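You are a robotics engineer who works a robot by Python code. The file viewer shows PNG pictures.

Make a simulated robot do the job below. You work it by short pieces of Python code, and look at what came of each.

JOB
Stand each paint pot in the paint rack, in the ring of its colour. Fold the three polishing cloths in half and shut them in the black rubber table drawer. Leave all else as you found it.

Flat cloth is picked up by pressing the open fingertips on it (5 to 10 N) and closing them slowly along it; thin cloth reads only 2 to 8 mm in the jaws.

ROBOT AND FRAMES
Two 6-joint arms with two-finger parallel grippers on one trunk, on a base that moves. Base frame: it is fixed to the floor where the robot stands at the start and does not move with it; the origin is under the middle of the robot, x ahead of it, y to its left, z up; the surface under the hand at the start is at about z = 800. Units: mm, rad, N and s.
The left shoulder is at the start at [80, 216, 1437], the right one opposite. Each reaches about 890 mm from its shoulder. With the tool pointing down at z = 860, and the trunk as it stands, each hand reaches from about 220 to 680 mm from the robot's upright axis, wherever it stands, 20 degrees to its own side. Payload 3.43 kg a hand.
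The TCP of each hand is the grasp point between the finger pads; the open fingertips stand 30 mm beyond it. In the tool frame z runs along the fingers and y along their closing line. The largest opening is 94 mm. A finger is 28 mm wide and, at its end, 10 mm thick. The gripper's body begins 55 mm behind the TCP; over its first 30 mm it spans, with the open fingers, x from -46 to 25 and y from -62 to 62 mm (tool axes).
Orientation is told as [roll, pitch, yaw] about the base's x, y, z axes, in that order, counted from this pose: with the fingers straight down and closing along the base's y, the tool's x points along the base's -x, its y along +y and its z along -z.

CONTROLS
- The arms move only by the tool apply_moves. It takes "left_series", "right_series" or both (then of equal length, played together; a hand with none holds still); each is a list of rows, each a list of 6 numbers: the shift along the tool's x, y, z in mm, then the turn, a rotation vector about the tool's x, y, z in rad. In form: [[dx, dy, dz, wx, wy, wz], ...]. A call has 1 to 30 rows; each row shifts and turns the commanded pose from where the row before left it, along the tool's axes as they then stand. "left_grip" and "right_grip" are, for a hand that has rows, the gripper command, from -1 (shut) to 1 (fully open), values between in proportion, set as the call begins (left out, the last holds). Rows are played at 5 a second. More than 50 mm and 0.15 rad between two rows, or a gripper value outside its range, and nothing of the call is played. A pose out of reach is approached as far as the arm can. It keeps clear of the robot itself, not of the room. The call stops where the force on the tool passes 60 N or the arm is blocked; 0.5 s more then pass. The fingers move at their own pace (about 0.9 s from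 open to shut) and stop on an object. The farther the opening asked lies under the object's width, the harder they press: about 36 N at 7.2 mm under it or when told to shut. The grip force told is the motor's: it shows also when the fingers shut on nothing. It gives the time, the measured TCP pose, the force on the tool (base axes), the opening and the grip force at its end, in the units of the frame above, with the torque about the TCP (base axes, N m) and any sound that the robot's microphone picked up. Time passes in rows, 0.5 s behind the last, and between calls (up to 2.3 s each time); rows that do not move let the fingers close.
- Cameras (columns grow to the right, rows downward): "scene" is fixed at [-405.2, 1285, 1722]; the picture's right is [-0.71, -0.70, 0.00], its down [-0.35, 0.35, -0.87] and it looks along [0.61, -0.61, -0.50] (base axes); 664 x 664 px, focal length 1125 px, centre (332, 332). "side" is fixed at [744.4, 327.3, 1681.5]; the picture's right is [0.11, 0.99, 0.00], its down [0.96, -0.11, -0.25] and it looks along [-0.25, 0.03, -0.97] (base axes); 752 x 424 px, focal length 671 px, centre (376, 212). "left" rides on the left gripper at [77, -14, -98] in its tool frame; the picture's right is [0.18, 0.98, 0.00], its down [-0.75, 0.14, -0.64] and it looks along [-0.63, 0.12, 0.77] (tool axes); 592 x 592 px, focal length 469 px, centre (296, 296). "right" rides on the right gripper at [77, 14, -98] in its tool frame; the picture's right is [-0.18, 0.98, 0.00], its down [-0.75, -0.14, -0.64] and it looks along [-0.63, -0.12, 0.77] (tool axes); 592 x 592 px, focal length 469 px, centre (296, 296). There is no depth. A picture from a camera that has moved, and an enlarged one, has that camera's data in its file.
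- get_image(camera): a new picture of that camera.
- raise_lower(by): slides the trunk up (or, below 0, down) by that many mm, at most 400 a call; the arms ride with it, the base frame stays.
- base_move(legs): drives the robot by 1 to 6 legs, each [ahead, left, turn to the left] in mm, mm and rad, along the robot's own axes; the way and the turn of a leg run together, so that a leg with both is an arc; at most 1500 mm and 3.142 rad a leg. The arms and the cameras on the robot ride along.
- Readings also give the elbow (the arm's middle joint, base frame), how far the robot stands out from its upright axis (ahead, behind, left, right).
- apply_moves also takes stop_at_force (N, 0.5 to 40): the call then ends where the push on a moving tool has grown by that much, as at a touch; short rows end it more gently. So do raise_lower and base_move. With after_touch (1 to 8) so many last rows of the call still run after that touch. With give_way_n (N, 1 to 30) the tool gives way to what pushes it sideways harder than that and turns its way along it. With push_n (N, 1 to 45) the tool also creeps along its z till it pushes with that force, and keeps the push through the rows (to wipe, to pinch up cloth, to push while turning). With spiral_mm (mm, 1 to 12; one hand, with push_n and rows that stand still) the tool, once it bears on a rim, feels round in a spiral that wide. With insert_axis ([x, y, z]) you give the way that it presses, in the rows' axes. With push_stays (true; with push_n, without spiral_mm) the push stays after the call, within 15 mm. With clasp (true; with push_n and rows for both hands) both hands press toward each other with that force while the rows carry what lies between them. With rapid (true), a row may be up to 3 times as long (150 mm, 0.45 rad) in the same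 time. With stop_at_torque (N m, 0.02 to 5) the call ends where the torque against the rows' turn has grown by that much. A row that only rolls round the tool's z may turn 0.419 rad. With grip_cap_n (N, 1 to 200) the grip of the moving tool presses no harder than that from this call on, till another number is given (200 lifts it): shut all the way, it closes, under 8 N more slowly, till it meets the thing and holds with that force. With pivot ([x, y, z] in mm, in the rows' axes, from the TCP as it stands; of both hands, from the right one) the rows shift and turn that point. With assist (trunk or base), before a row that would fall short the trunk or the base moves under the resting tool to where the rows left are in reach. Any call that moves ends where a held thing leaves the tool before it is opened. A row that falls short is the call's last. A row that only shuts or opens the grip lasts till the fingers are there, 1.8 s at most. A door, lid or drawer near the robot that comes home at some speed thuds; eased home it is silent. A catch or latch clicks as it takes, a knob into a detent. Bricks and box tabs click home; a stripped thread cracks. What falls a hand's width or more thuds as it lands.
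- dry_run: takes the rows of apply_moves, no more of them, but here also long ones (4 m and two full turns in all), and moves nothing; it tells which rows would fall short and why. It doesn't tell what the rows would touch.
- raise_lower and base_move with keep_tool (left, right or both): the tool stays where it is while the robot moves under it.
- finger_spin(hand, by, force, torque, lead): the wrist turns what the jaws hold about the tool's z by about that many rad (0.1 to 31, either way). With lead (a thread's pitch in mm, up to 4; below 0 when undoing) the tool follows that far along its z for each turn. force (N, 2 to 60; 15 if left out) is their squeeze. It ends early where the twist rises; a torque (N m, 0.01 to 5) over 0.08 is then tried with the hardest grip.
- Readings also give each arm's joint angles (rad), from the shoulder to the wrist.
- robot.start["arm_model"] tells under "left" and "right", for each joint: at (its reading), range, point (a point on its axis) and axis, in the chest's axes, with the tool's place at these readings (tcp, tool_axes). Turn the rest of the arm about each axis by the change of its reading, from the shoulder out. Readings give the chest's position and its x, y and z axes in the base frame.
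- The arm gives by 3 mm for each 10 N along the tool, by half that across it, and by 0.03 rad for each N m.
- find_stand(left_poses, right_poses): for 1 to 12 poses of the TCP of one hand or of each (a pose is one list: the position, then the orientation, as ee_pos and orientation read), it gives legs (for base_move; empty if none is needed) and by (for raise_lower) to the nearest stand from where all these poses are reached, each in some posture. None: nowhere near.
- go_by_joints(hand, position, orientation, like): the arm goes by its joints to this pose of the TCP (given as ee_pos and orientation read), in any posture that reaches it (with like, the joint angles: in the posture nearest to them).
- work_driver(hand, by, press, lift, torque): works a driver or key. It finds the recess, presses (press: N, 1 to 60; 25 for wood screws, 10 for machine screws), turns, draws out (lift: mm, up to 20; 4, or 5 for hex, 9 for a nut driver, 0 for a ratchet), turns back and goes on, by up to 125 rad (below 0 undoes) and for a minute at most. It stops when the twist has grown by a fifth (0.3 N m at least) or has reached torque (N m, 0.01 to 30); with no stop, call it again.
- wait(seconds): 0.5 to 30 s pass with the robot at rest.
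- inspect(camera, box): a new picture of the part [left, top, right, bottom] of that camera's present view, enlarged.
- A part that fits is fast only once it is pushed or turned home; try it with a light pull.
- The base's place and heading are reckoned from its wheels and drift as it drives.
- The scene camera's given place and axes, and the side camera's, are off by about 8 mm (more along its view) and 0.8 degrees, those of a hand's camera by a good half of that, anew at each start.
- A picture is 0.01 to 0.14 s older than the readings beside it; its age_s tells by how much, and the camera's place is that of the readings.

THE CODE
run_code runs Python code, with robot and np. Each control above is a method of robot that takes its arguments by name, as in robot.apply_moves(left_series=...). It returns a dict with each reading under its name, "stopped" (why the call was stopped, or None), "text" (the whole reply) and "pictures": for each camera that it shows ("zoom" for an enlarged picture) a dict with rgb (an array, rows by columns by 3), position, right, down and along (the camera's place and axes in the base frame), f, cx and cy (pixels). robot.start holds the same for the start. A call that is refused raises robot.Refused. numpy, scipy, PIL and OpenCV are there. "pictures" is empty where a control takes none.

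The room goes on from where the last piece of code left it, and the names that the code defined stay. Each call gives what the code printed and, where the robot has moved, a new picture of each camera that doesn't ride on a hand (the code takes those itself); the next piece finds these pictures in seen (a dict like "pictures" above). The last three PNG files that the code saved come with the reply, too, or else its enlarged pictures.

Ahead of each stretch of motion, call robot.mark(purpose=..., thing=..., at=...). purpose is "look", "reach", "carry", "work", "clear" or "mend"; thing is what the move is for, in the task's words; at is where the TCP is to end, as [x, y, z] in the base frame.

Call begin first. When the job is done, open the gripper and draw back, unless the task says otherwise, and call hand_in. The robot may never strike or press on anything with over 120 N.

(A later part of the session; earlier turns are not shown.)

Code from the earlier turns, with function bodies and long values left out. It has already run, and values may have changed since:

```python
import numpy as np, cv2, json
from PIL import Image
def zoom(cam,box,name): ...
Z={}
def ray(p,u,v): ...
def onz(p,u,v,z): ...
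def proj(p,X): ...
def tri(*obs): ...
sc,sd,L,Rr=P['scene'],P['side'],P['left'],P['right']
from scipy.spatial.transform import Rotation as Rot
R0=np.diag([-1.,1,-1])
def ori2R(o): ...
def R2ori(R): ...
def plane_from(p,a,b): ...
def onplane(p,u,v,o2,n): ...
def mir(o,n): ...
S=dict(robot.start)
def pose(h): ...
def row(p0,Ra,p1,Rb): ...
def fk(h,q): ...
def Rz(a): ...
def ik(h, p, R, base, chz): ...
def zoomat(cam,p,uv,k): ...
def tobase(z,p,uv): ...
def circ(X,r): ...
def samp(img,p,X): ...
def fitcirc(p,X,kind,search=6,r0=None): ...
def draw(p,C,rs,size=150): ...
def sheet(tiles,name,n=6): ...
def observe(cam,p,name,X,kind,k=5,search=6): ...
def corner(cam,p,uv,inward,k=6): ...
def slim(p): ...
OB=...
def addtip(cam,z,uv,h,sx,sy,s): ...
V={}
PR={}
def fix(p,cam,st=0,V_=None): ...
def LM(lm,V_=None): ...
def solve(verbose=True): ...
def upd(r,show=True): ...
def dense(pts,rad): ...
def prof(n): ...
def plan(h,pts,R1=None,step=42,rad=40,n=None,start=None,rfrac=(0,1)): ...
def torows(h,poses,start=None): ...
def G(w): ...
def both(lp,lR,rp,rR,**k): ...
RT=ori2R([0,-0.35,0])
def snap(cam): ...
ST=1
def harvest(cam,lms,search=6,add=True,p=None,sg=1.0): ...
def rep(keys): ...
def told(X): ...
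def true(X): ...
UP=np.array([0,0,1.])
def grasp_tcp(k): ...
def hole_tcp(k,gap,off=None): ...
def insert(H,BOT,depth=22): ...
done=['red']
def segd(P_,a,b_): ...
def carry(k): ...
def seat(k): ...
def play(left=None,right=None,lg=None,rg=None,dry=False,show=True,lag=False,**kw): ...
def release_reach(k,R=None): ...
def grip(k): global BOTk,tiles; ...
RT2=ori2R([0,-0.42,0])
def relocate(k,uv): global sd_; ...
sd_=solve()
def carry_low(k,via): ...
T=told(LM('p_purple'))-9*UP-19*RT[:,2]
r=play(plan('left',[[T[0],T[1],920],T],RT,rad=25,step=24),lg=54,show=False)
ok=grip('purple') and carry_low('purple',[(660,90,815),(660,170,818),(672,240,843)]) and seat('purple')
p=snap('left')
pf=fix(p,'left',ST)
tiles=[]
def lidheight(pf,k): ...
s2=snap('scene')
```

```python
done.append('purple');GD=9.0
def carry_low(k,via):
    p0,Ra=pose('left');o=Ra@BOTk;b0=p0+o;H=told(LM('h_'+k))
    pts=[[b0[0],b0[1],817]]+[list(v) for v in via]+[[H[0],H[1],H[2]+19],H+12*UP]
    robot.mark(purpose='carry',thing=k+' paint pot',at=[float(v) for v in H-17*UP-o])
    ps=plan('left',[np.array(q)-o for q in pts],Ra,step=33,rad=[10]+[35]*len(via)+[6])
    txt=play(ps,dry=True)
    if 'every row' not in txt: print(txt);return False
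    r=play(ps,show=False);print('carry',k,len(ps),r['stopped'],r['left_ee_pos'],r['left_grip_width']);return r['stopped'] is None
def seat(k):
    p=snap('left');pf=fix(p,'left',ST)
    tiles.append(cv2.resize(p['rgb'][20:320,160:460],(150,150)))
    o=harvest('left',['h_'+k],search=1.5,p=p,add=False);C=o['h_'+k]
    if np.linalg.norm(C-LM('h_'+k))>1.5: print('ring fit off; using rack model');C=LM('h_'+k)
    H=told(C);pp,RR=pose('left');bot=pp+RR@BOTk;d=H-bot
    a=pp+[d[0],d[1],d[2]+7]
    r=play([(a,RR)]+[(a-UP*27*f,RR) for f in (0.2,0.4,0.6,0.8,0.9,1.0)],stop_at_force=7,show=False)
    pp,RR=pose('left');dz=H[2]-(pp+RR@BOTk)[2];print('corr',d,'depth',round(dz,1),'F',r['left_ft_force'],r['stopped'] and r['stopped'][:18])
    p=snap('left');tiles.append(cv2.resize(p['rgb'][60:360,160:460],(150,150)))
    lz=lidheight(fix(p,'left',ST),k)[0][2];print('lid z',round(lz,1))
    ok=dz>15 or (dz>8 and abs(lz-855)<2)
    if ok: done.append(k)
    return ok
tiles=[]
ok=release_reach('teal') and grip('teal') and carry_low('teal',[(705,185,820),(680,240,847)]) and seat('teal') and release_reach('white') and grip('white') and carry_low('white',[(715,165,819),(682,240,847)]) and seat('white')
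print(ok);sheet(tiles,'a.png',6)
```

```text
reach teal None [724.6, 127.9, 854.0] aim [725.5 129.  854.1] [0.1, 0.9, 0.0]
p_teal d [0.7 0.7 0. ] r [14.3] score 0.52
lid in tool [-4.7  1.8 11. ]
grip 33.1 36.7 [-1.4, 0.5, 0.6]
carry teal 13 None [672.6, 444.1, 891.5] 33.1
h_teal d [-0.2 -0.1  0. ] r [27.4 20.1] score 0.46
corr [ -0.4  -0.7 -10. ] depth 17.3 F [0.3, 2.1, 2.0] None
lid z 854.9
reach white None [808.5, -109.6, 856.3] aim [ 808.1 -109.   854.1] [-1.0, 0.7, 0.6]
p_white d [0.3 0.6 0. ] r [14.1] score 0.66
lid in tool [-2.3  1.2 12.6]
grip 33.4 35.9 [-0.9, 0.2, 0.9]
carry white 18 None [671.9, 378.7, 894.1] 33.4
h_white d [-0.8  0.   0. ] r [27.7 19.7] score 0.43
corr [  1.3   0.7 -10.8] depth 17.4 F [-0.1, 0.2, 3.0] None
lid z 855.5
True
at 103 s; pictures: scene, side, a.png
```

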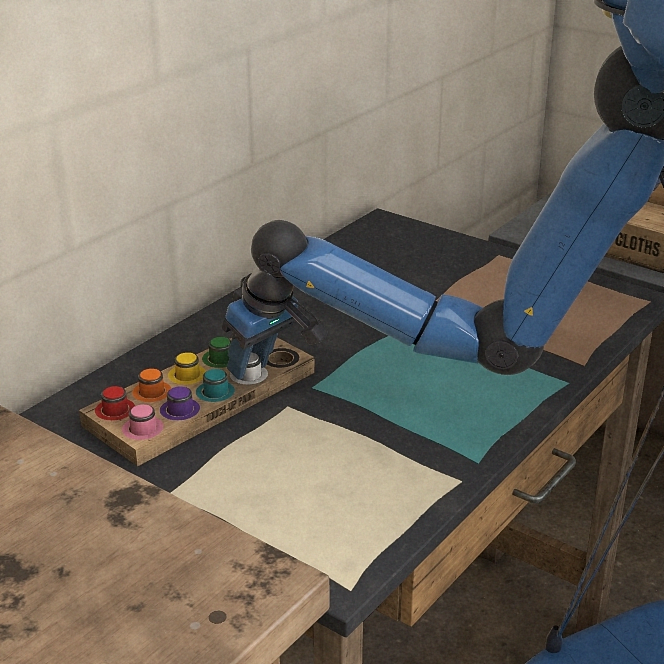

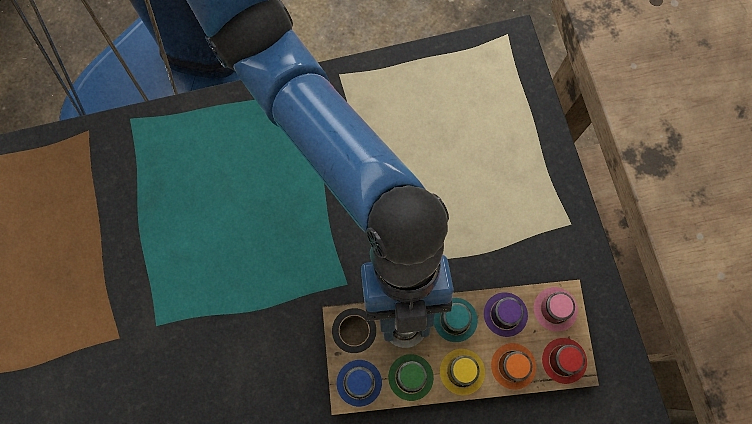

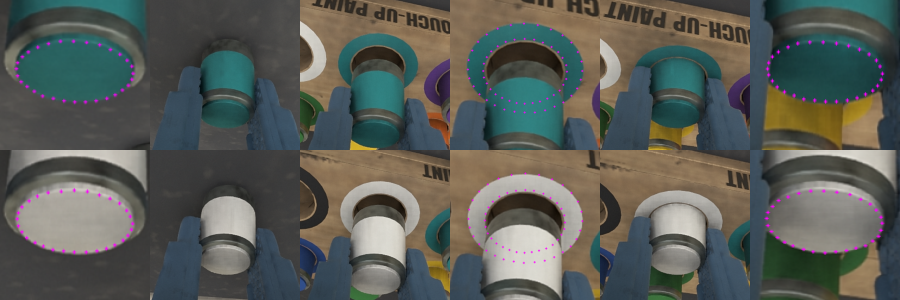

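```python
tiles=[]
ok=release_reach('black',RT2) and grip('black')
print(ok,BOTk);sheet(tiles,'a.png',2)
```

```text
reach black None [866.2, 201.8, 852.1] aim [866.5 201.6 853.6] [-0.3, 0.7, -0.3]
p_black d [-0.7 -0.1  0. ] r [14.6] score 0.69
lid in tool [-3.9 -0.3  9.2]
grip 33.4 36.1 [0.7, 1.1, 0.4]
True [14.9  0.3 51.3]
at 108 s; pictures: scene, side, a.png
```

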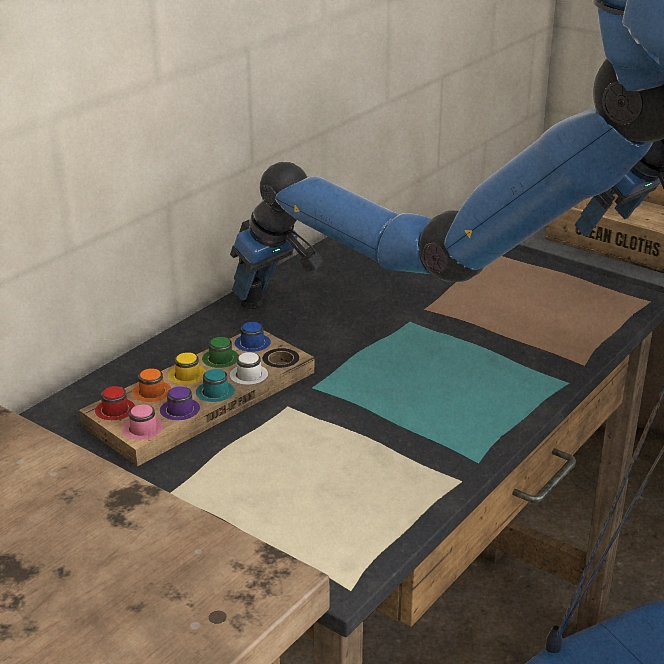

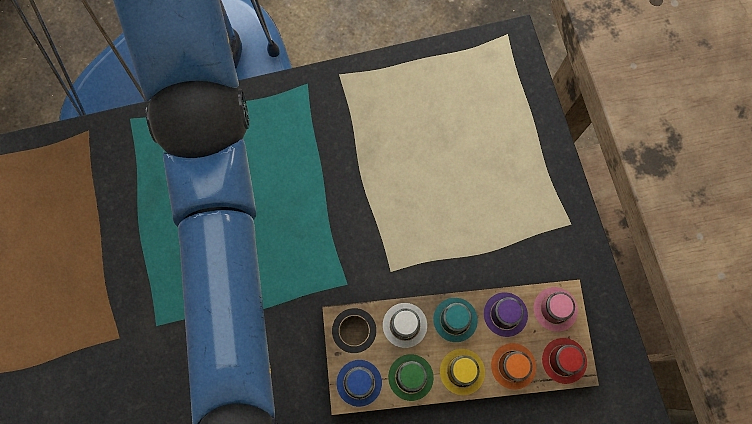

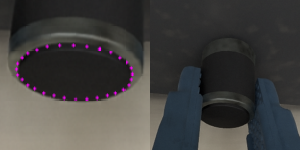

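```python
tiles=[];BOTk=BOTk+pose('left')[1].T@np.array([0.8,0,0])
ok=carry_low('black',[(730,205,822),(679,240,847)]) and seat('black')
print(ok,done);sheet(tiles,'a.png',4)
s2=snap('scene');z=zoom('scene',[520,380,664,664],'b.png');z2=zoom('side',[0,0,320,140],'c.png')
```

```text
carry black 11 stopped in row 9 (left hand): the held thing left the tool; the commanded pose is now the measured one [671.3, 276.8, 898.5] 21.7
False ['red', 'yellow', 'orange', 'blue', 'green', 'pink', 'purple', 'teal', 'white']
Traceback (most recent call last):
  File "code33", line 4, in <module>
    print(ok,done);sheet(tiles,'a.png',4)
                   ~~~~~^^^^^^^^^^^^^^^^^
  File "code9", line 42, in sheet
    Image.fromarray(np.vstack([np.hstack(tiles[i:i+n]) for i in range(0,len(tiles),n)])).save(name)
                    ~~~~~~~~~^^^^^^^^^^^^^^^^^^^^^^^^^^^^^^^^^^^^^^^^^^^^^^^^^^^^^^^^^^
ValueError: need at least one array to concatenate
at 110 s; pictures: scene, side
```

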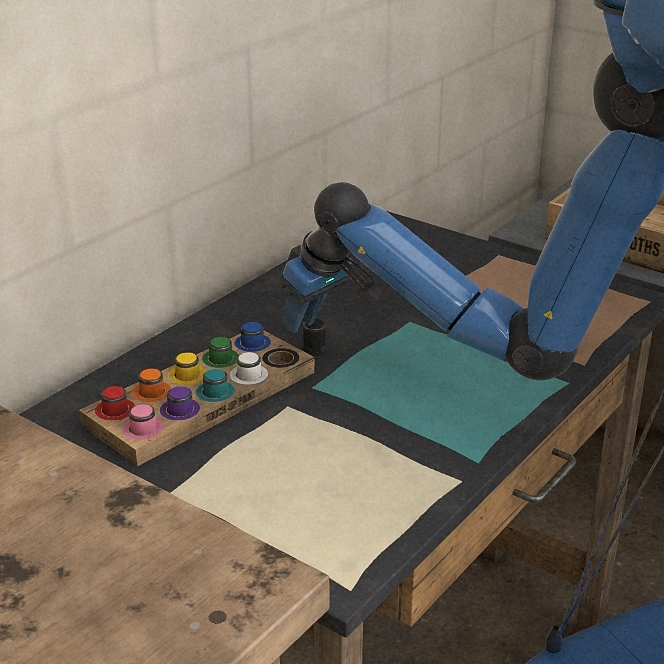

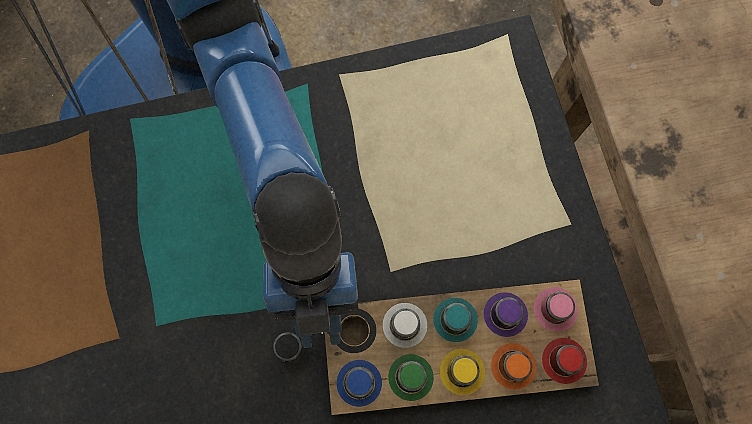

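```python
tiles=[];p=snap('left');Image.fromarray(p['rgb']).save('b.png')
s3=snap('side');zf=fix(zoomat('side',s3,(287,347),6),'side')
C,rs,s=fitcirc(zf,onz(fix(s3,'side'),286.5,347,V['zp'][0]),'lid',4);print(C,rs,s);tiles.append(draw(zf,C,rs))
relocate('black',(314.5,324))
OB.append(dict(cam='side',p=slim(s3),st=0,lm='p_black',uv=proj(fix(s3,'side'),C),s=.4))
harvest('left',['p_black'],search=4,p=p,add=False);sd_=solve();print(V['p_black']);sheet(tiles,'a.png',3)
z=zoom('scene',[230,280,360,400],'c.png')
```

```text
[692.3 232.  845.2] [14.1] 0.8105264056301945
[693.3 231.5 845.2] [14.1] 0.46219587806584944
p_black d [-1.3  0.8  0. ] r [14.6] score 0.64
rms 0.28598607010921784
[692.5 232. ]
c.png (664, 664, 3) {'position': array([-405.2, 1285. , 1722. ]), 'right': array([-0.7, -0.7,  0. ]), 'down': array([-0.4,  0.4, -0.9]), 'along': array([ 0.6, -0.6, -0.5]), 'f': 5744.1, 'cx': 521.0, 'cy': 291.1, 'age_s': 0.092}
at 110 s; pictures: b.png, a.png, c.png
```

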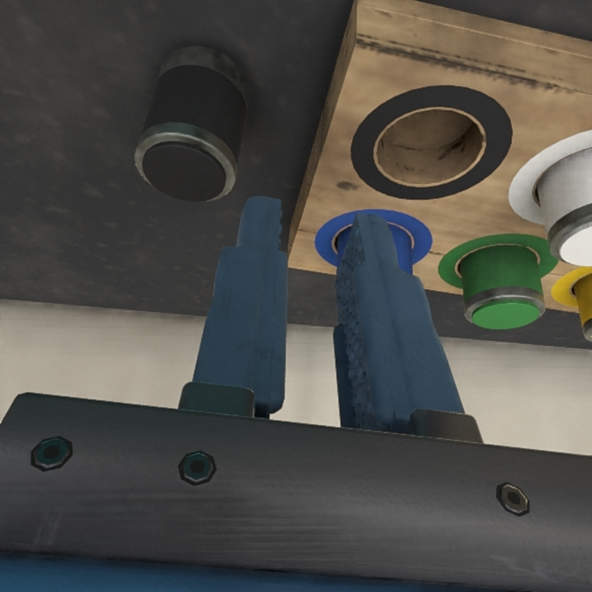

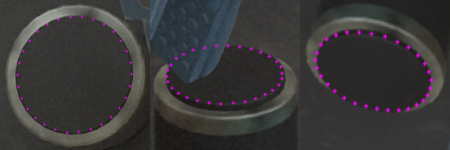

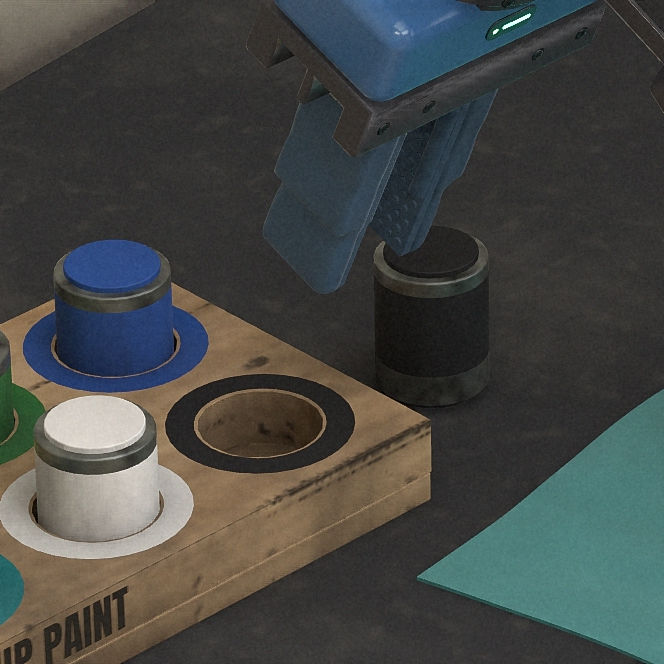

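```python
T=told(LM('p_black'))-8.5*UP-19*RT[:,2]
robot.mark(purpose='mend',thing='black paint pot',at=[float(v) for v in T])
r=play(plan('left',[[T[0],T[1],900],T],RT,rad=14,step=16),lg=50,show=False);print(r['left_ee_pos'],T,r['stopped'])
tiles=[];p=snap('left');harvest('left',['p_black'],search=1.5,p=p,add=False)
pp,RR=pose('left');C=told(LM('p_black'))+[0.7,0,0]
r=play([(pp,RR)],lg=28,show=False);print('grip',r['left_grip_width'],r['left_finger_force'])
p2,R2=pose('left');lid=R2.T@(C-p2);lid[1]=0.2;BOTk=lid+R2.T@(-45.3*UP);print(lid)
tiles.append(cv2.resize(snap('left')['rgb'][60:360,160:460],(150,150)))
o=R2@BOTk;b0=p2+o;H=told(LM('h_black'))
robot.mark(purpose='carry',thing='black paint pot',at=[float(v) for v in H-17*UP-o])
r=play(plan('left',[np.array(q)-o for q in [[b0[0],b0[1],845],[H[0],H[1],845],H+11*UP]],R2,step=22,rad=[20,6]),show=False);print(r['stopped'],r['left_grip_width'])
ok=r['stopped'] is None and seat('black')
print(ok);sheet(tiles,'a.png',6)
z=zoom('scene',[520,380,664,664],'b.png');z2=zoom('side',[0,0,320,140],'c.png')
```

```text
[687.8, 230.0, 854.9] [687.7 231.1 854.7] None
p_black d [0.3 0.2 0. ] r [13.7] score 0.67
grip 33.4 21.7
[-3.4  0.2 11.1]
None 33.4
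h_black d [-0.2 -0.   0. ] r [27.5 19.8] score 0.59
corr [ -0.1  -0.5 -11.1] depth 17.2 F [-0.2, 1.0, 4.8] None
lid z 855.4
True
b.png (664, 664, 3) {'position': array([-405.2, 1285. , 1722. ]), 'right': array([-0.7, -0.7,  0. ]), 'down': array([-0.4,  0.4, -0.9]), 'along': array([ 0.6, -0.6, -0.5]), 'f': 2629.3, 'cx': -112.2, 'cy': -112.2, 'age_s': 0.09}
c.png (424, 752, 3) {'position': array([ 744.4,  327.3, 1681.5]), 'right': array([0.1, 1. , 0. ]), 'down': array([ 1. , -0.1, -0.3]), 'along': array([-0.3,  0. , -1. ]), 'f': 1577.2, 'cx': 883.6, 'cy': 498.2, 'age_s': 0.045}
at 118 s; pictures: scene, side, a.png, b.png, c.png
```

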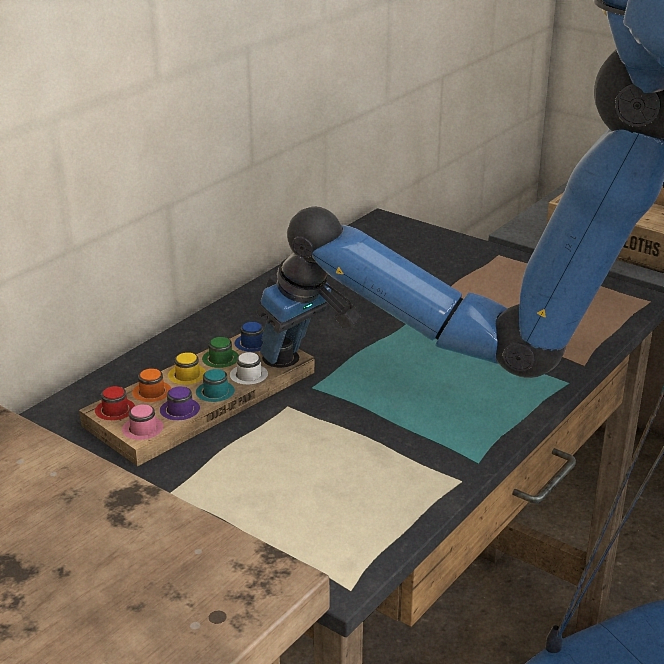

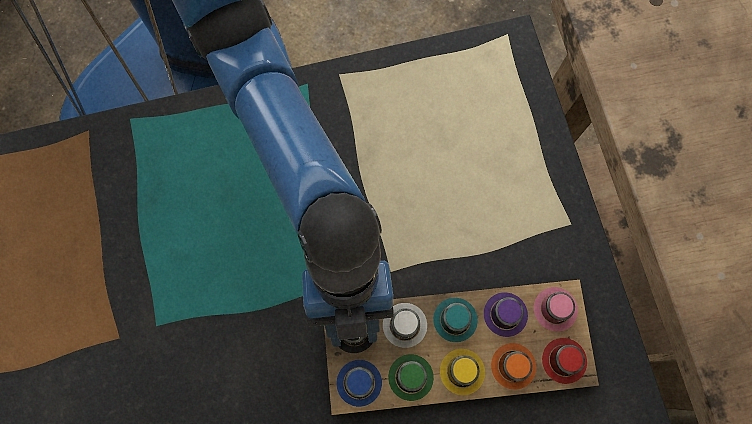

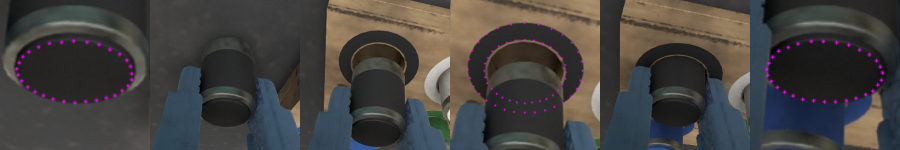

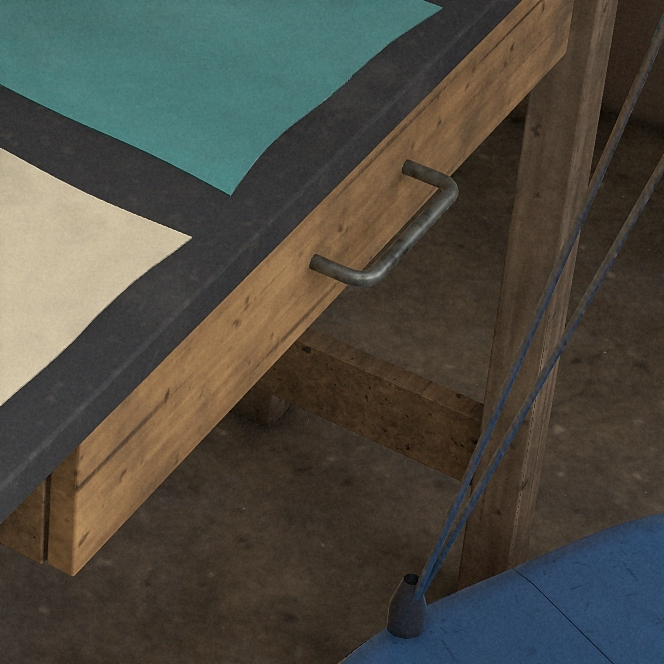

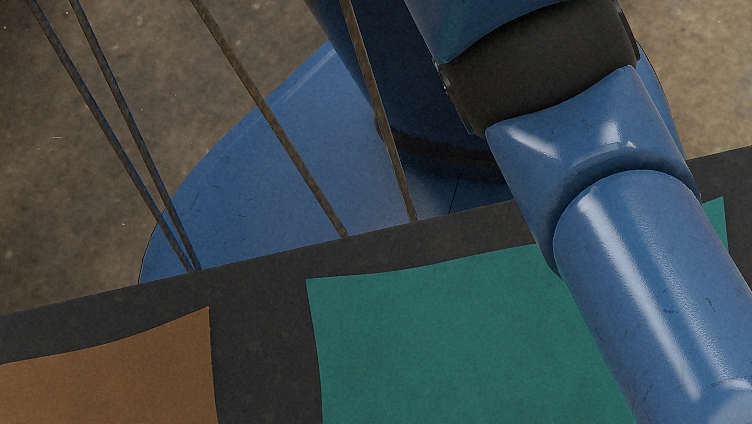

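```python
TH0=0.137;Bt=Rz(TH0)
def uv_(X): return Bt.T@np.array(X,float)
def xy_(U): return Bt@np.array(U,float)
zf=fix(z,'scene');z2f=fix(z2,'side')
base1=np.array([79,-12,0.]);Rb=Rz(-0.306)
for nm,sdp in dict(r1=[(192,0),(346,236)],r2=[(345,0),(413,220)]).items():
    for nm2,scp in dict(up=[(664,25),(420,590)],low=[(664,160),(424,595)]).items():
        o_,n_=plane_from(zf,*scp)
        X=[Rb.T@(onplane(z2f,*q,o_,n_)-base1) for q in sdp];d=X[1]-X[0]
        print(nm,nm2,[X[0]+d*(zz-X[0][2])/d[2] for zz in (300,680,780,1000)])
lh=fix(Z['lh'],'left');dr=fix(Z['sc_dr'],'scene')
for nm,a_,b_ in [('L root',(343,347),(532,270)),('R root',(428,260),(96,250)),('L bend',(392,364),(512,128)),('R bend',(470,280),(72,112))]:
    X,e=tri((dr,*a_),(lh,*b_));print(nm,uv_(X),e)
Lf=fix(L,'left')
print('front L bottom',[uv_(x) for x in [tri((dr,124,634),(Lf,512,95))[0]]],tri((dr,124,634),(Lf,512,95))[1])
for uu in (335,340,345):
    print(uu,[uv_(onplane(dr,*q,xy_([uu,0,0]),Bt[:,0])) for q in [(124,634),(128,512),(573,157),(588,56)]])
scf=fix(sc,'scene');sdf=fix(sd,'side')
X,e=tri((scf,217,617),(sdf,656,2));print('left bench',uv_(X),e)
print([uv_(onz(scf,*q,X[2])) for q in [(328,573),(0,406),(238,664)]],[uv_(onz(sdf,*q,X[2])) for q in [(553,0),(690,380)]])
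s2f=fix(s2,'scene');print('right bench',[uv_(onz(s2f,*q,zz)) for zz in (780,800,850) for q in [(490,237),(664,286)]])
print('room corner',uv_(onplane(s2f,545,150,xy_([955,0,0]),Bt[:,0])))
for cl in('teal','cream','brown'): print(cl,{c_:uv_(LM('c_'+cl+c_))[:2] for c_ in('FL','FR','NR','NL') if 'c_'+cl+c_ in V})
```

```text
r1 up [array([215.1, 109.2, 300. ]), array([153.2,  70.4, 680. ]), array([136.9,  60.2, 780. ]), array([ 101.1,   37.7, 1000. ])]
r1 low [array([212.6, 106.6, 300. ]), array([132.5,  49.1, 680. ]), array([111.5,  33.9, 780. ]), array([  65.2,    0.6, 1000. ])]
r2 up [array([216.7, 106.9, 300. ]), array([122. , 113.1, 680. ]), array([ 97.1, 114.8, 780. ]), array([  42.2,  118.4, 1000. ])]
r2 low [array([213.6, 105. , 300. ]), array([100.5, 100.2, 680. ]), array([ 70.7,  98.9, 780. ]), array([   5.2,   96.1, 1000. ])]
L root [339.9 163.9 715.1] [0.3, 0.3]
R root [339.8  44.3 715.6] [0.6, 0.6]
L bend [304.3 162.2 716.8] [0.1, 0.1]
R bend [305.4  49.1 716.6] [0.4, 0.4]
front L bottom [array([340. , 421.4, 661.6])] [0.0, 0.0]
335 [array([335. , 429.6, 671.2]), array([335. , 431.5, 768.1]), array([ 335. , -196.4,  673.5]), array([ 335. , -195.1,  765.5])]
340 [array([340. , 421.5, 661.7]), array([340. , 423.4, 759.5]), array([ 340. , -210.3,  664. ]), array([ 340. , -209. ,  756.9])]
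345 [array([345. , 413.3, 652.1]), array([345. , 415.2, 750.9]), array([ 345. , -224.2,  654.5]), array([ 345. , -222.8,  748.2])]
left bench [393.5 716.6 878.3] [0.3, 0.3]
[array([341.7, 595.8, 878.3]), array([882.3, 601.3, 878.3]), array([334.2, 751.4, 878.3])] [array([357.8, 583. , 878.3]), array([868.8, 585.9, 878.3])]
right bench [array([ 722.5, -420.8,  780. ]), array([ 375.7, -430.4,  780. ]), array([ 702.5, -383.5,  800. ]), array([ 363.1, -392.9,  800. ]), array([ 652.4, -290.2,  850. ]), array([ 331.7, -299.2,  850. ])]
room corner [  955.  -1105.5   690.4]
teal {'FL': array([653. , 226.2]), 'FR': array([645.8, -26. ]), 'NR': array([353.1, -14.3]), 'NL': array([360.2, 238. ])}
cream {'FL': array([646.7, 537.8]), 'FR': array([650.4, 285.6]), 'NR': array([357.6, 284.4]), 'NL': array([353.5, 536.9])}
brown {'FL': array([649.3, -73.9]), 'NL': array([356.3, -72.6])}
at 118 s; pictures: none, as the robot has not moved
```

```python
print('bar',[uv_(onz(lh,*q,715.6)) for q in [(150,110),(300,116),(440,123)]],'edges',[uv_(onz(lh,*q,715.6)) for q in [(300,94),(300,137)]])
ch=np.array(S['chest position']);ch[2]=0;Rb=Rz(-0.3066)
def emu(h,poses):
    w=[(ch+Rb@np.array(p_,float),Rb@R_) for p_,R_ in poses]
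    return robot.dry_run(**{h+'_series':torows(h,w)})['text']
for yaw in (-np.pi/2,):
  Rh=ori2R([0,0,yaw])
  for y in (150,180,215,245):
    print(y,emu('left',[([450,y,880],Rh),([425,y,725],Rh),([290,y,725],Rh),([220,y,725],Rh),([160,y,725],Rh),([160,y,830],Rh)])[:330])
```

```text
bar [array([304.6,  69. , 715.6]), array([304.2, 107.4, 715.6]), array([304.1, 143.4, 715.6])] edges [array([299. , 108.4, 715.6]), array([309.1, 106.4, 715.6])]
150 left hand would fall short: row 1 (row 1: joint 5 at its end (1 is at the shoulder); short by 61.0 mm and 0.349 rad; another posture of the arm reaches the last pose; with assist the robot looks for a place from which the rows are in reach)
180 left hand would fall short: row 1 (row 1: joint 5 at its end (1 is at the shoulder); short by 56.0 mm and 0.349 rad; another posture of the arm reaches the last pose; with assist the robot looks for a place from which the rows are in reach)
215 left hand would fall short: row 1 (row 1: joint 5 at its end (1 is at the shoulder); short by 50.0 mm and 0.349 rad; another posture of the arm reaches the last pose; with assist the robot looks for a place from which the rows are in reach)
245 left hand would fall short: row 1, 5, 6 (row 1: joint 5 at its end (1 is at the shoulder); short by 48.0 mm and 0.384 rad; no clear posture reaches the last pose from here; it does with the base 71.0 mm ahead and 71.0 to the left; it does with the tool turned by [0.227, 0.122, 0.0] rad about the base axes; with assist the robot
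at 118 s; pictures: scene, side
```

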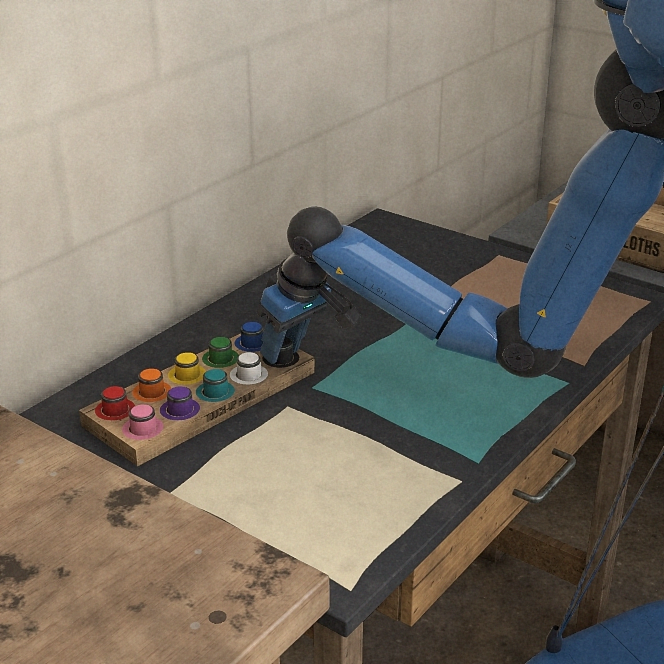

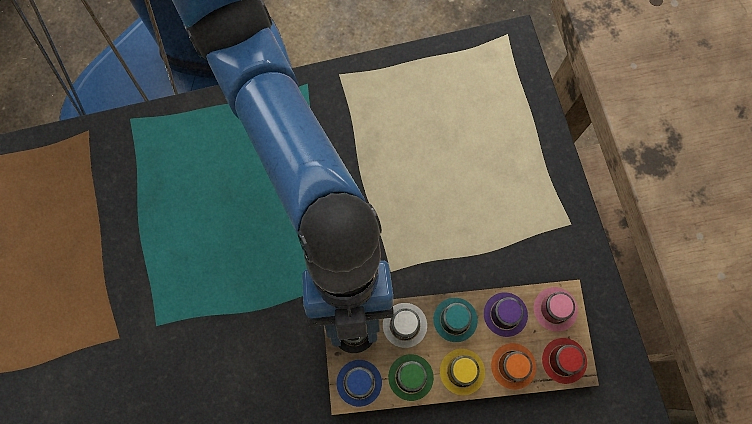

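```python
def Ry(a): return Rot.from_euler('y',a).as_matrix()
def RH(h,beta,yaw=None):
    yaw=TH0 if yaw is None else yaw
    return Rz(yaw)@Ry(-beta)@Rz(-np.pi/2 if h=='left' else np.pi/2)@R0
p0,Ra=pose('left');tgt=ch+Rb@np.array([400,178,885.])
ps=[(p0,Ra)]*2+plan('left',[[p0[0],p0[1],915],[600,190,915],tgt],RH('left',0.6,-0.3066),rad=[22,40],rfrac=(0.2,1))
txt=play(ps,dry=True,lag=True);print(len(ps),txt)
def leg_to(u,v,yaw=None):
    yaw=TH0 if yaw is None else yaw
    c_=np.array(S['chest position']);ax=np.array(S['chest axes']);y0=np.arctan2(ax[0][1],ax[0][0])
    if y0*S['robot x, y, heading'][2]<0 and abs(y0)>0.02: y0=-y0
    t_=yaw-y0;d=(Rz(y0).T@(told(xy_([u,v,0]))-c_))[:2]
    if abs(t_)>1e-3:
        A=np.array([[np.sin(t_),-(1-np.cos(t_))],[1-np.cos(t_),np.sin(t_)]])/t_;d=np.linalg.solve(A,d)
    return [float(d[0]),float(d[1]),float(t_)]
print(leg_to(-125,-46))
if 'every row' in txt:
    robot.mark(purpose='clear',thing='black paint pot',at=[float(v) for v in tgt])
    play(ps,lg=50,lag=True)
```

```text
22 every row is in reach
[-191.0871935362737, -67.29956573537272, 0.44357145462995734]
t 122.5 stopped: None
  left [513.1, 36.4, 884.8] [0.6, 0.002, -1.878] F [0.4, 0.5, -1.3] w 50.5 gf 0.0
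  right [489.3, -258.9, 945.7] [-0.003, -0.499, -0.096] F [-0.8, -0.7, 0.3] w 93.9 gf 0.0
   ["left joints allow a turn about the tool's z of: [1.571, -4.363]"]
at 122 s; pictures: scene, side
```

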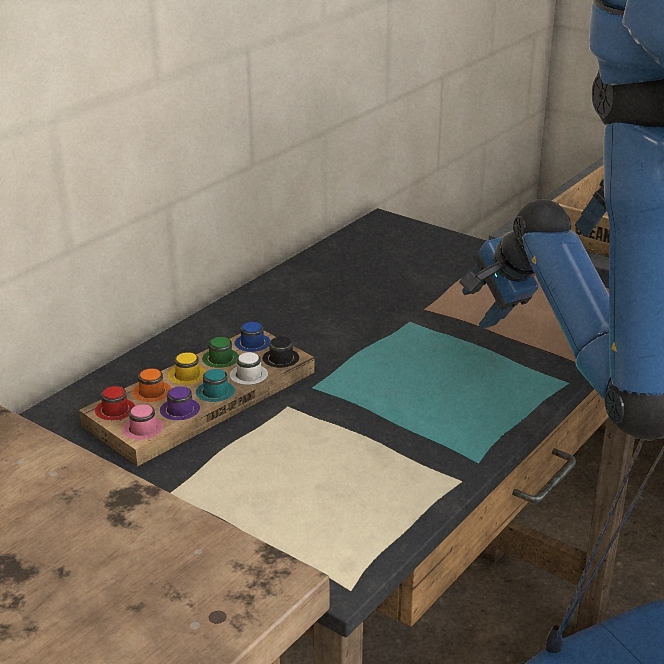

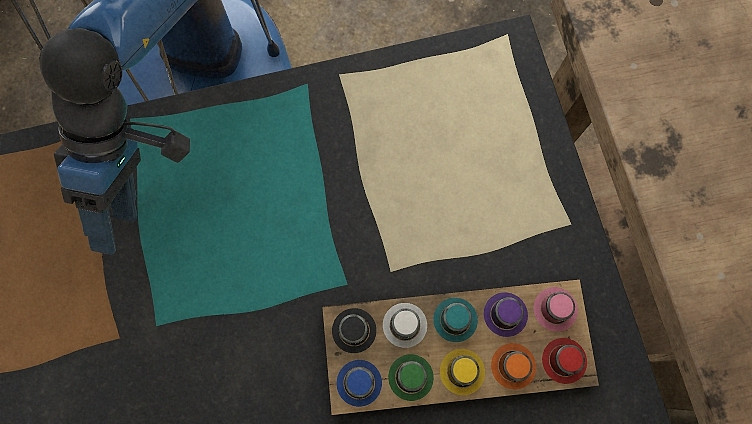

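```python
robot.mark(purpose='reach',thing='drawer handle',at=[float(v) for v in xy_([295,132,730])])
r=upd(robot.base_move(legs=[leg_to(-125,-46)]));print(r['chest position'],uv_(r['chest position']),r['robot x, y, heading'],r['stands out'])
ST=2;V['st2']=V['st1'].copy();PR['st2']=(V['st1'].copy(),np.array([6,6,.012]))
pl=snap('left');pr=snap('right')
Image.fromarray(np.hstack([pl['rgb'],pr['rgb']])).save('a.png')
for cam,p in(('left',pl),('right',pr)):
    pf=fix(p,cam,ST);print(cam,{k:proj(pf,LM(k)) for k in V if k.startswith('c_') and (LM(k)-pf['position'])@pf['along']>0 and (np.abs(proj(pf,LM(k))-296)<296).all()})
```

```text
t 124.8 stopped: None
  left [257.0, 166.8, 884.9] [0.6, 0.0, -1.436] F [-1.3, 0.7, -1.0] w 50.5 gf 0.0
  right [361.1, -111.0, 945.7] [-0.003, -0.501, 0.344] F [-0.4, -0.6, 1.1] w 93.9 gf 0.0
[-115.7, -61.7, 1312.1] [-123.   -45.3 1312.1] [-116.6, -60.5, 0.133] [500.0, 390.0, 330.0, 340.0]
left {'c_tealFR': array([526.4, 275.9]), 'c_tealNR': array([287. , 361.2]), 'c_brownFL': array([506.1, 310.4]), 'c_brownNL': array([277. , 412.9])}
right {'c_tealFR': array([406. , 257.1]), 'c_brownFL': array([358.1, 261.3])}
at 125 s; pictures: scene, side, a.png
```

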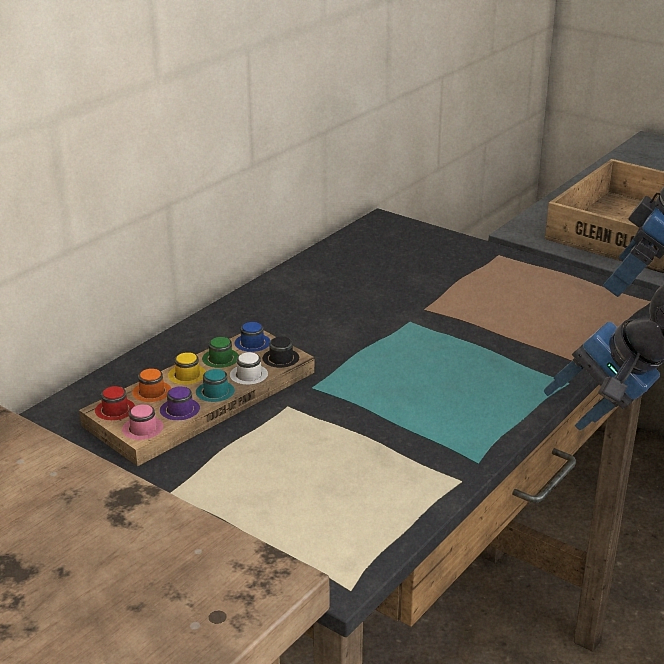

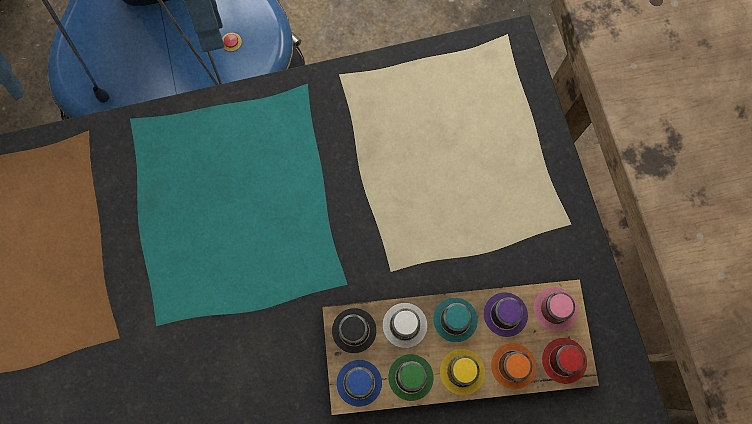

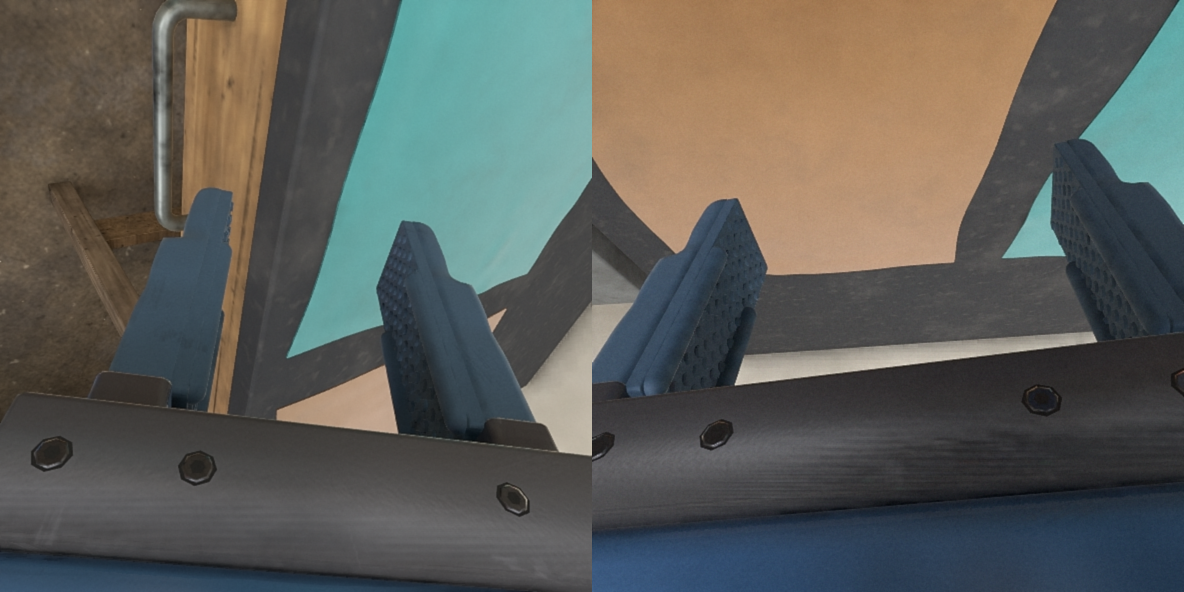

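```python
tiles=[]
def addcorner(cam,p,lm,uv,inw,k=4,s=.7,st=None):
    u=corner(cam,p,np.array(uv,float),inw,k=k);st=ST if st is None else st
    if lm not in V: V[lm]=onz(fix(p,cam,st),*u,V['zc'][0])[:2]
    OB.append(dict(cam=cam,p=slim(p),st=st,lm=lm,uv=u,s=s));print(lm,u)
addcorner('left',pl,'c_tealNR',(287,358),(320,320));addcorner('left',pl,'c_brownNL',(277,409),(320,412),s=1.5)
addcorner('left',pl,'c_brownFL',(506,309),(490,325),s=1.5)
addcorner('right',pr,'c_tealFR',(410,258),(440,240));addcorner('right',pr,'c_brownFL',(363,262),(340,240))
s4=snap('scene');addcorner('scene',s4,'c_brownFR',(499,255),(505,275),k=6,st=0)
sheet(tiles,'a.png',6);sd_=solve();rep(['st2','cam_left','cam_right','zc'])
print(uv_(LM('c_brownFR')),uv_(onz(fix(s2,'scene'),648,300,801)))
pf=fix(pl,'left',ST)
print('bar',[uv_(onz(pf,*q,715.6)) for q in [(163,50),(162,120),(162,190)]])
def TU(u,v,z): return told(xy_([u,v,z]))
Rg=RH('left',0.6);BAR=TU(304.2,132,715.6);T=BAR-12*Rg[:,2]
ps=plan('left',[T-90*Rg[:,2],T],Rg,rad=40,step=30)
print(uv_(T),play(ps,dry=True))
```

```text
c_tealNR [286.5 358.1]
c_brownNL [276.4 413.5]
c_brownFL [506.8 308.4]
c_tealFR [410.1 258. ]
c_brownFL [362.3 262.3]
c_brownFR [498.7 255.1]
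rms 0.31604760997162257
st2 [-0.554 -2.345 -0.   ] +- [0.999 2.458 0.004]
cam_left [-4.656 -4.847 -0.785  0.006 -0.002 -0.   ] +- [0.337 0.47  1.05  0.002 0.002 0.002]
cam_right [-1.677  2.857  1.598 -0.005 -0.002 -0.004] +- [0.52  0.527 1.085 0.002 0.003 0.003]
zc [800.764] +- [0.747]
[ 649.9 -325.   800.8] [ 363.6 -327.5  801. ]
bar [array([303.8, 144.3, 715.6]), array([303.3, 110.3, 715.6]), array([303.4,  69.1, 715.6])]
[298.2 134.4 725.5] every row is in reach
at 125 s; pictures: scene, side, a.png
```

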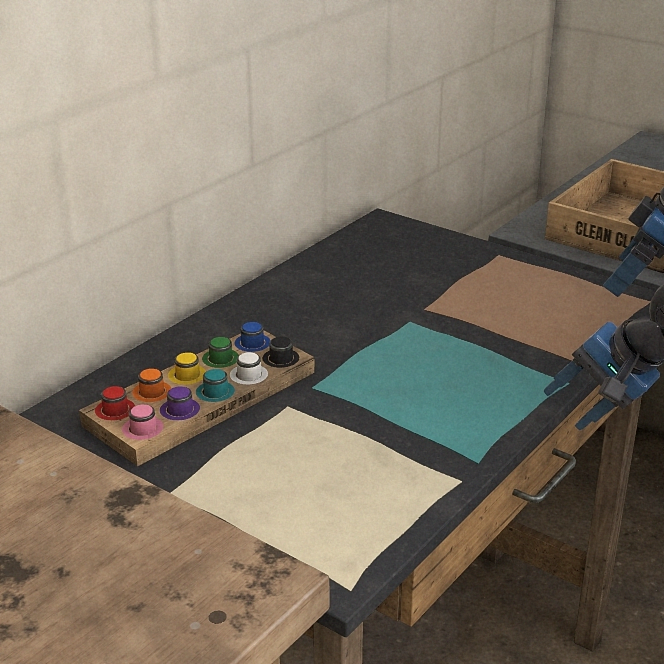

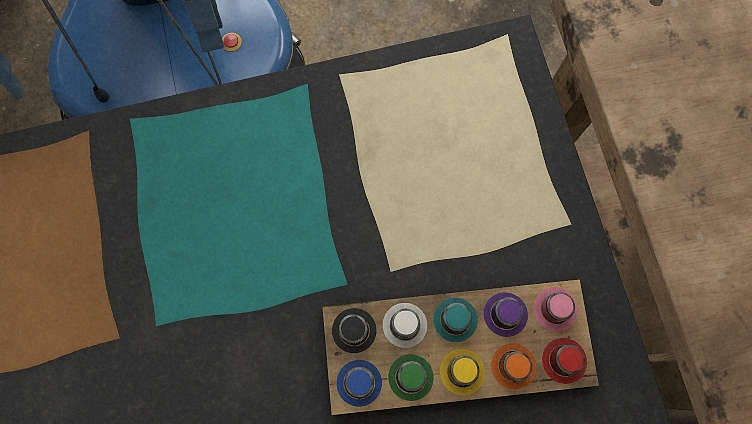

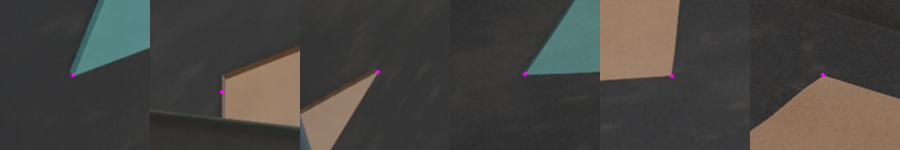

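```python
OB[:]=[o for o in OB if not(o['cam']=='left' and o['st']==2 and isinstance(o['lm'],str) and o['lm']=='c_brownNL')];sd_=solve()
Rg=RH('left',0.6);BAR=TU(303.8,130,715.6);T=BAR-15*Rg[:,2]
robot.mark(purpose='reach',thing='drawer handle',at=[float(v) for v in T])
r=play(plan('left',[T-85*Rg[:,2],T],Rg,rad=40,step=28),lg=29)
p=snap('left');Image.fromarray(p['rgb']).save('a.png')
if r['stopped'] is None and np.linalg.norm(r['left_ft_force'])<5:
    r=play([pose('left')],lg=2)
    robot.mark(purpose='work',thing='drawer',at=[float(v) for v in TU(44,130,731)])
    pp,RR=pose('left');U=Bt[:,0]
    r=play([(pp-U*d,RR) for d in (4,9,14,19,24,30)],stop_at_force=35)
```

```text
rms 0.2968123741081957
t 126.7 stopped: None
  left [276.0, 171.6, 728.1] [0.6, 0.0, -1.436] F [-0.7, 1.0, -0.5] w 29.3 gf 0.0
  right [361.5, -110.8, 945.6] [-0.003, -0.499, 0.344] F [-0.4, -0.5, 1.4] w 93.9 gf 0.0
   ["left joints allow a turn about the tool's z of: [1.571, -4.363]"]
t 127.4 stopped: None
  left [275.8, 171.6, 727.5] [0.599, -0.005, -1.429] F [-1.0, 1.9, -1.1] w 9.9 gf 25.3
  right [361.4, -110.8, 945.7] [-0.003, -0.499, 0.344] F [-0.4, -0.8, 1.4] w 93.9 gf 0.2
   ["left joints allow a turn about the tool's z of: [1.571, -4.363]"]
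t 129.1 stopped: None
  left [253.0, 168.4, 727.5] [0.609, -0.007, -1.428] F [13.5, 2.3, -1.6] w 9.9 gf 25.3
  right [362.9, -110.5, 944.9] [-0.002, -0.498, 0.344] F [-0.6, -1.0, 1.3] w 93.9 gf 0.0
   ["left joints allow a turn about the tool's z of: [1.571, -4.189]"]
at 129 s; pictures: scene, side, a.png
```

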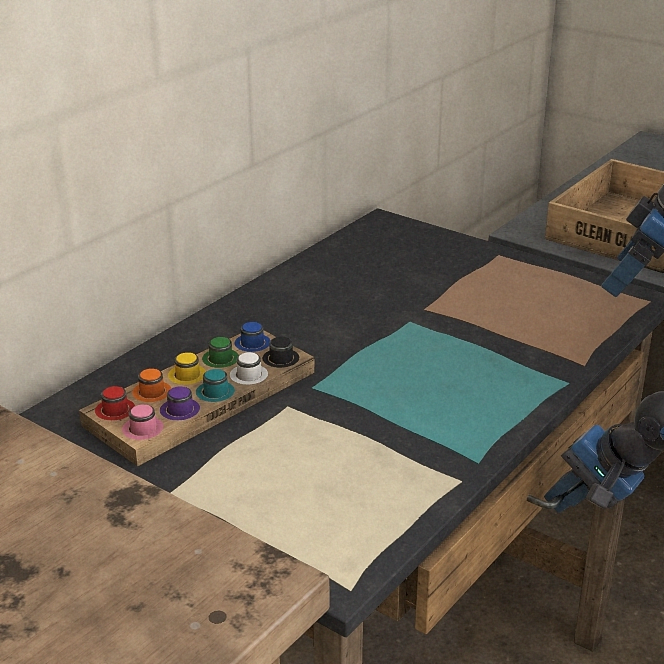

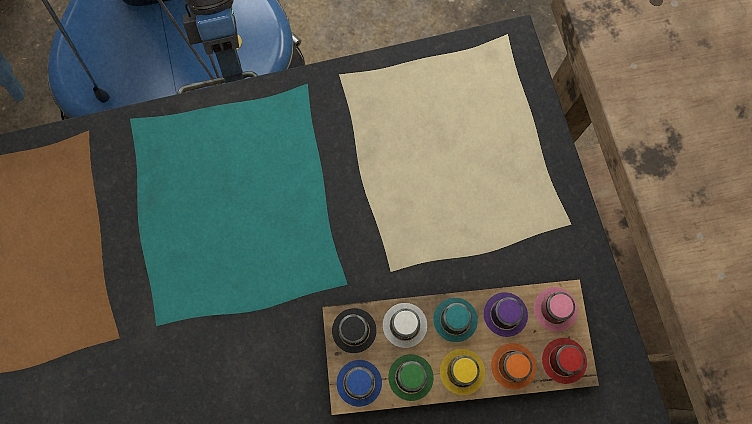

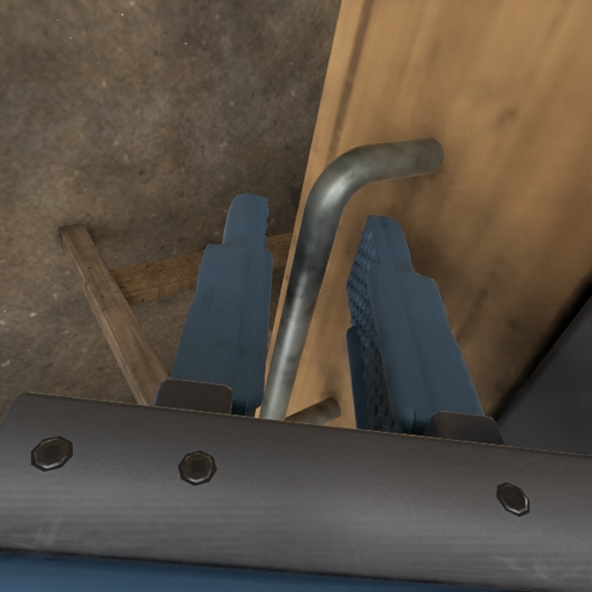

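```python
def barpose(D,beta):
    R_=RH('left',beta);return (BAR-U*D-15*R_[:,2],R_)
Ds=np.array([38,54,76,100,124,148,168,180]);bs=np.interp(Ds,[38,180],[0.6,0.12])
ps=[barpose(d,b_) for d,b_ in zip(Ds,bs)]
ps2=[barpose(d,b_) for d,b_ in zip(np.linspace(190,268,8),np.linspace(0.09,0,8))]
txt=play(ps+ps2,dry=True,lag=True);print(txt)
if 'every row' in txt:
    r=play(ps,lag=True)
    print(uv_(true(pose('left')[0]+15*pose('left')[1][:,2])))
```

```text
every row is in reach
t 131.1 stopped: None
  left [111.0, 148.4, 732.2] [0.129, -0.003, -1.426] F [14.5, -1.6, -6.4] w 9.9 gf 24.9
  right [362.8, -110.9, 944.9] [-0.002, -0.499, 0.344] F [-0.5, -0.9, 1.2] w 93.9 gf 0.0
   ["left joints allow a turn about the tool's z of: [1.571, -4.189]"]
[131.1 129.2 717.3]
at 131 s; pictures: scene, side
```

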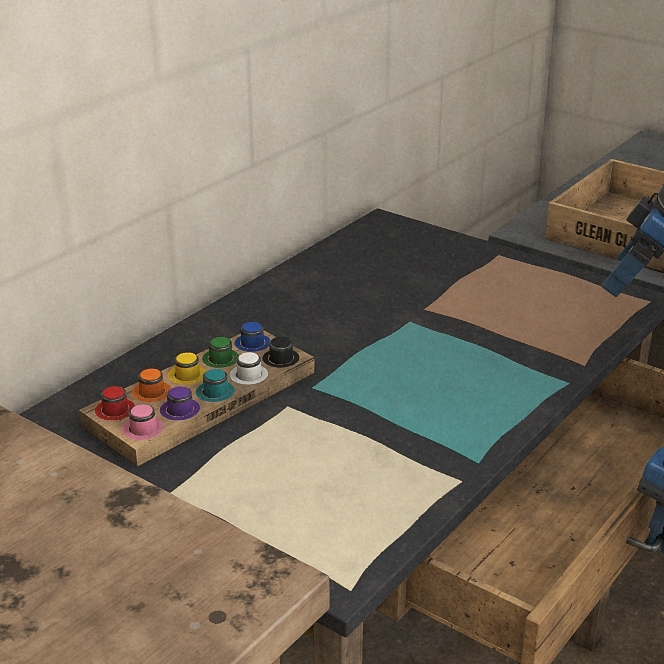

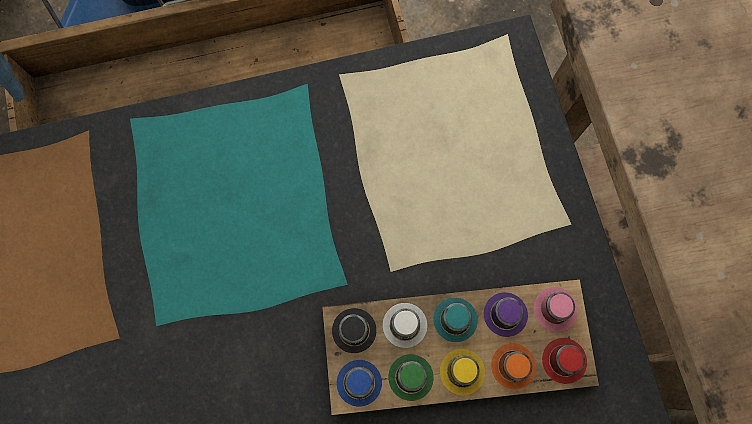

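```python
Z['d1']=zoom('side',[0,0,420,200],'a.png');Z['d2']=zoom('scene',[390,330,664,664],'b.png')
ps2=[barpose(d,b_) for d,b_ in zip(np.linspace(190,268,8),np.linspace(0.09,0,8))]
r=play(ps2,lag=True,stop_at_force=14)
print(uv_(true(pose('left')[0]+15*pose('left')[1][:,2])))
```

```text
a.png (424, 752, 3) {'position': array([ 744.4,  327.3, 1681.5]), 'right': array([0.1, 1. , 0. ]), 'down': array([ 1. , -0.1, -0.3]), 'along': array([-0.3,  0. , -1. ]), 'f': 1201.6, 'cx': 673.2, 'cy': 379.6, 'age_s': 0.054}
b.png (664, 664, 3) {'position': array([-405.2, 1285. , 1722. ]), 'right': array([-0.7, -0.7,  0. ]), 'down': array([-0.4,  0.4, -0.9]), 'along': array([ 0.6, -0.6, -0.5]), 'f': 2235.7, 'cx': 4.0, 'cy': 4.0, 'age_s': 0.099}
t 135.0 stopped: None
  left [25.5, 136.5, 733.0] [-0.002, -0.007, -1.426] F [15.4, -5.6, -7.0] w 9.9 gf 25.6
  right [362.9, -111.7, 944.8] [-0.002, -0.499, 0.342] F [0.1, -1.0, 1.2] w 93.9 gf 0.2
   ["left joints allow a turn about the tool's z of: [1.745, -1.92]"]
[ 42.9 129.1 718. ]
at 135 s; pictures: scene, side, a.png, b.png
```

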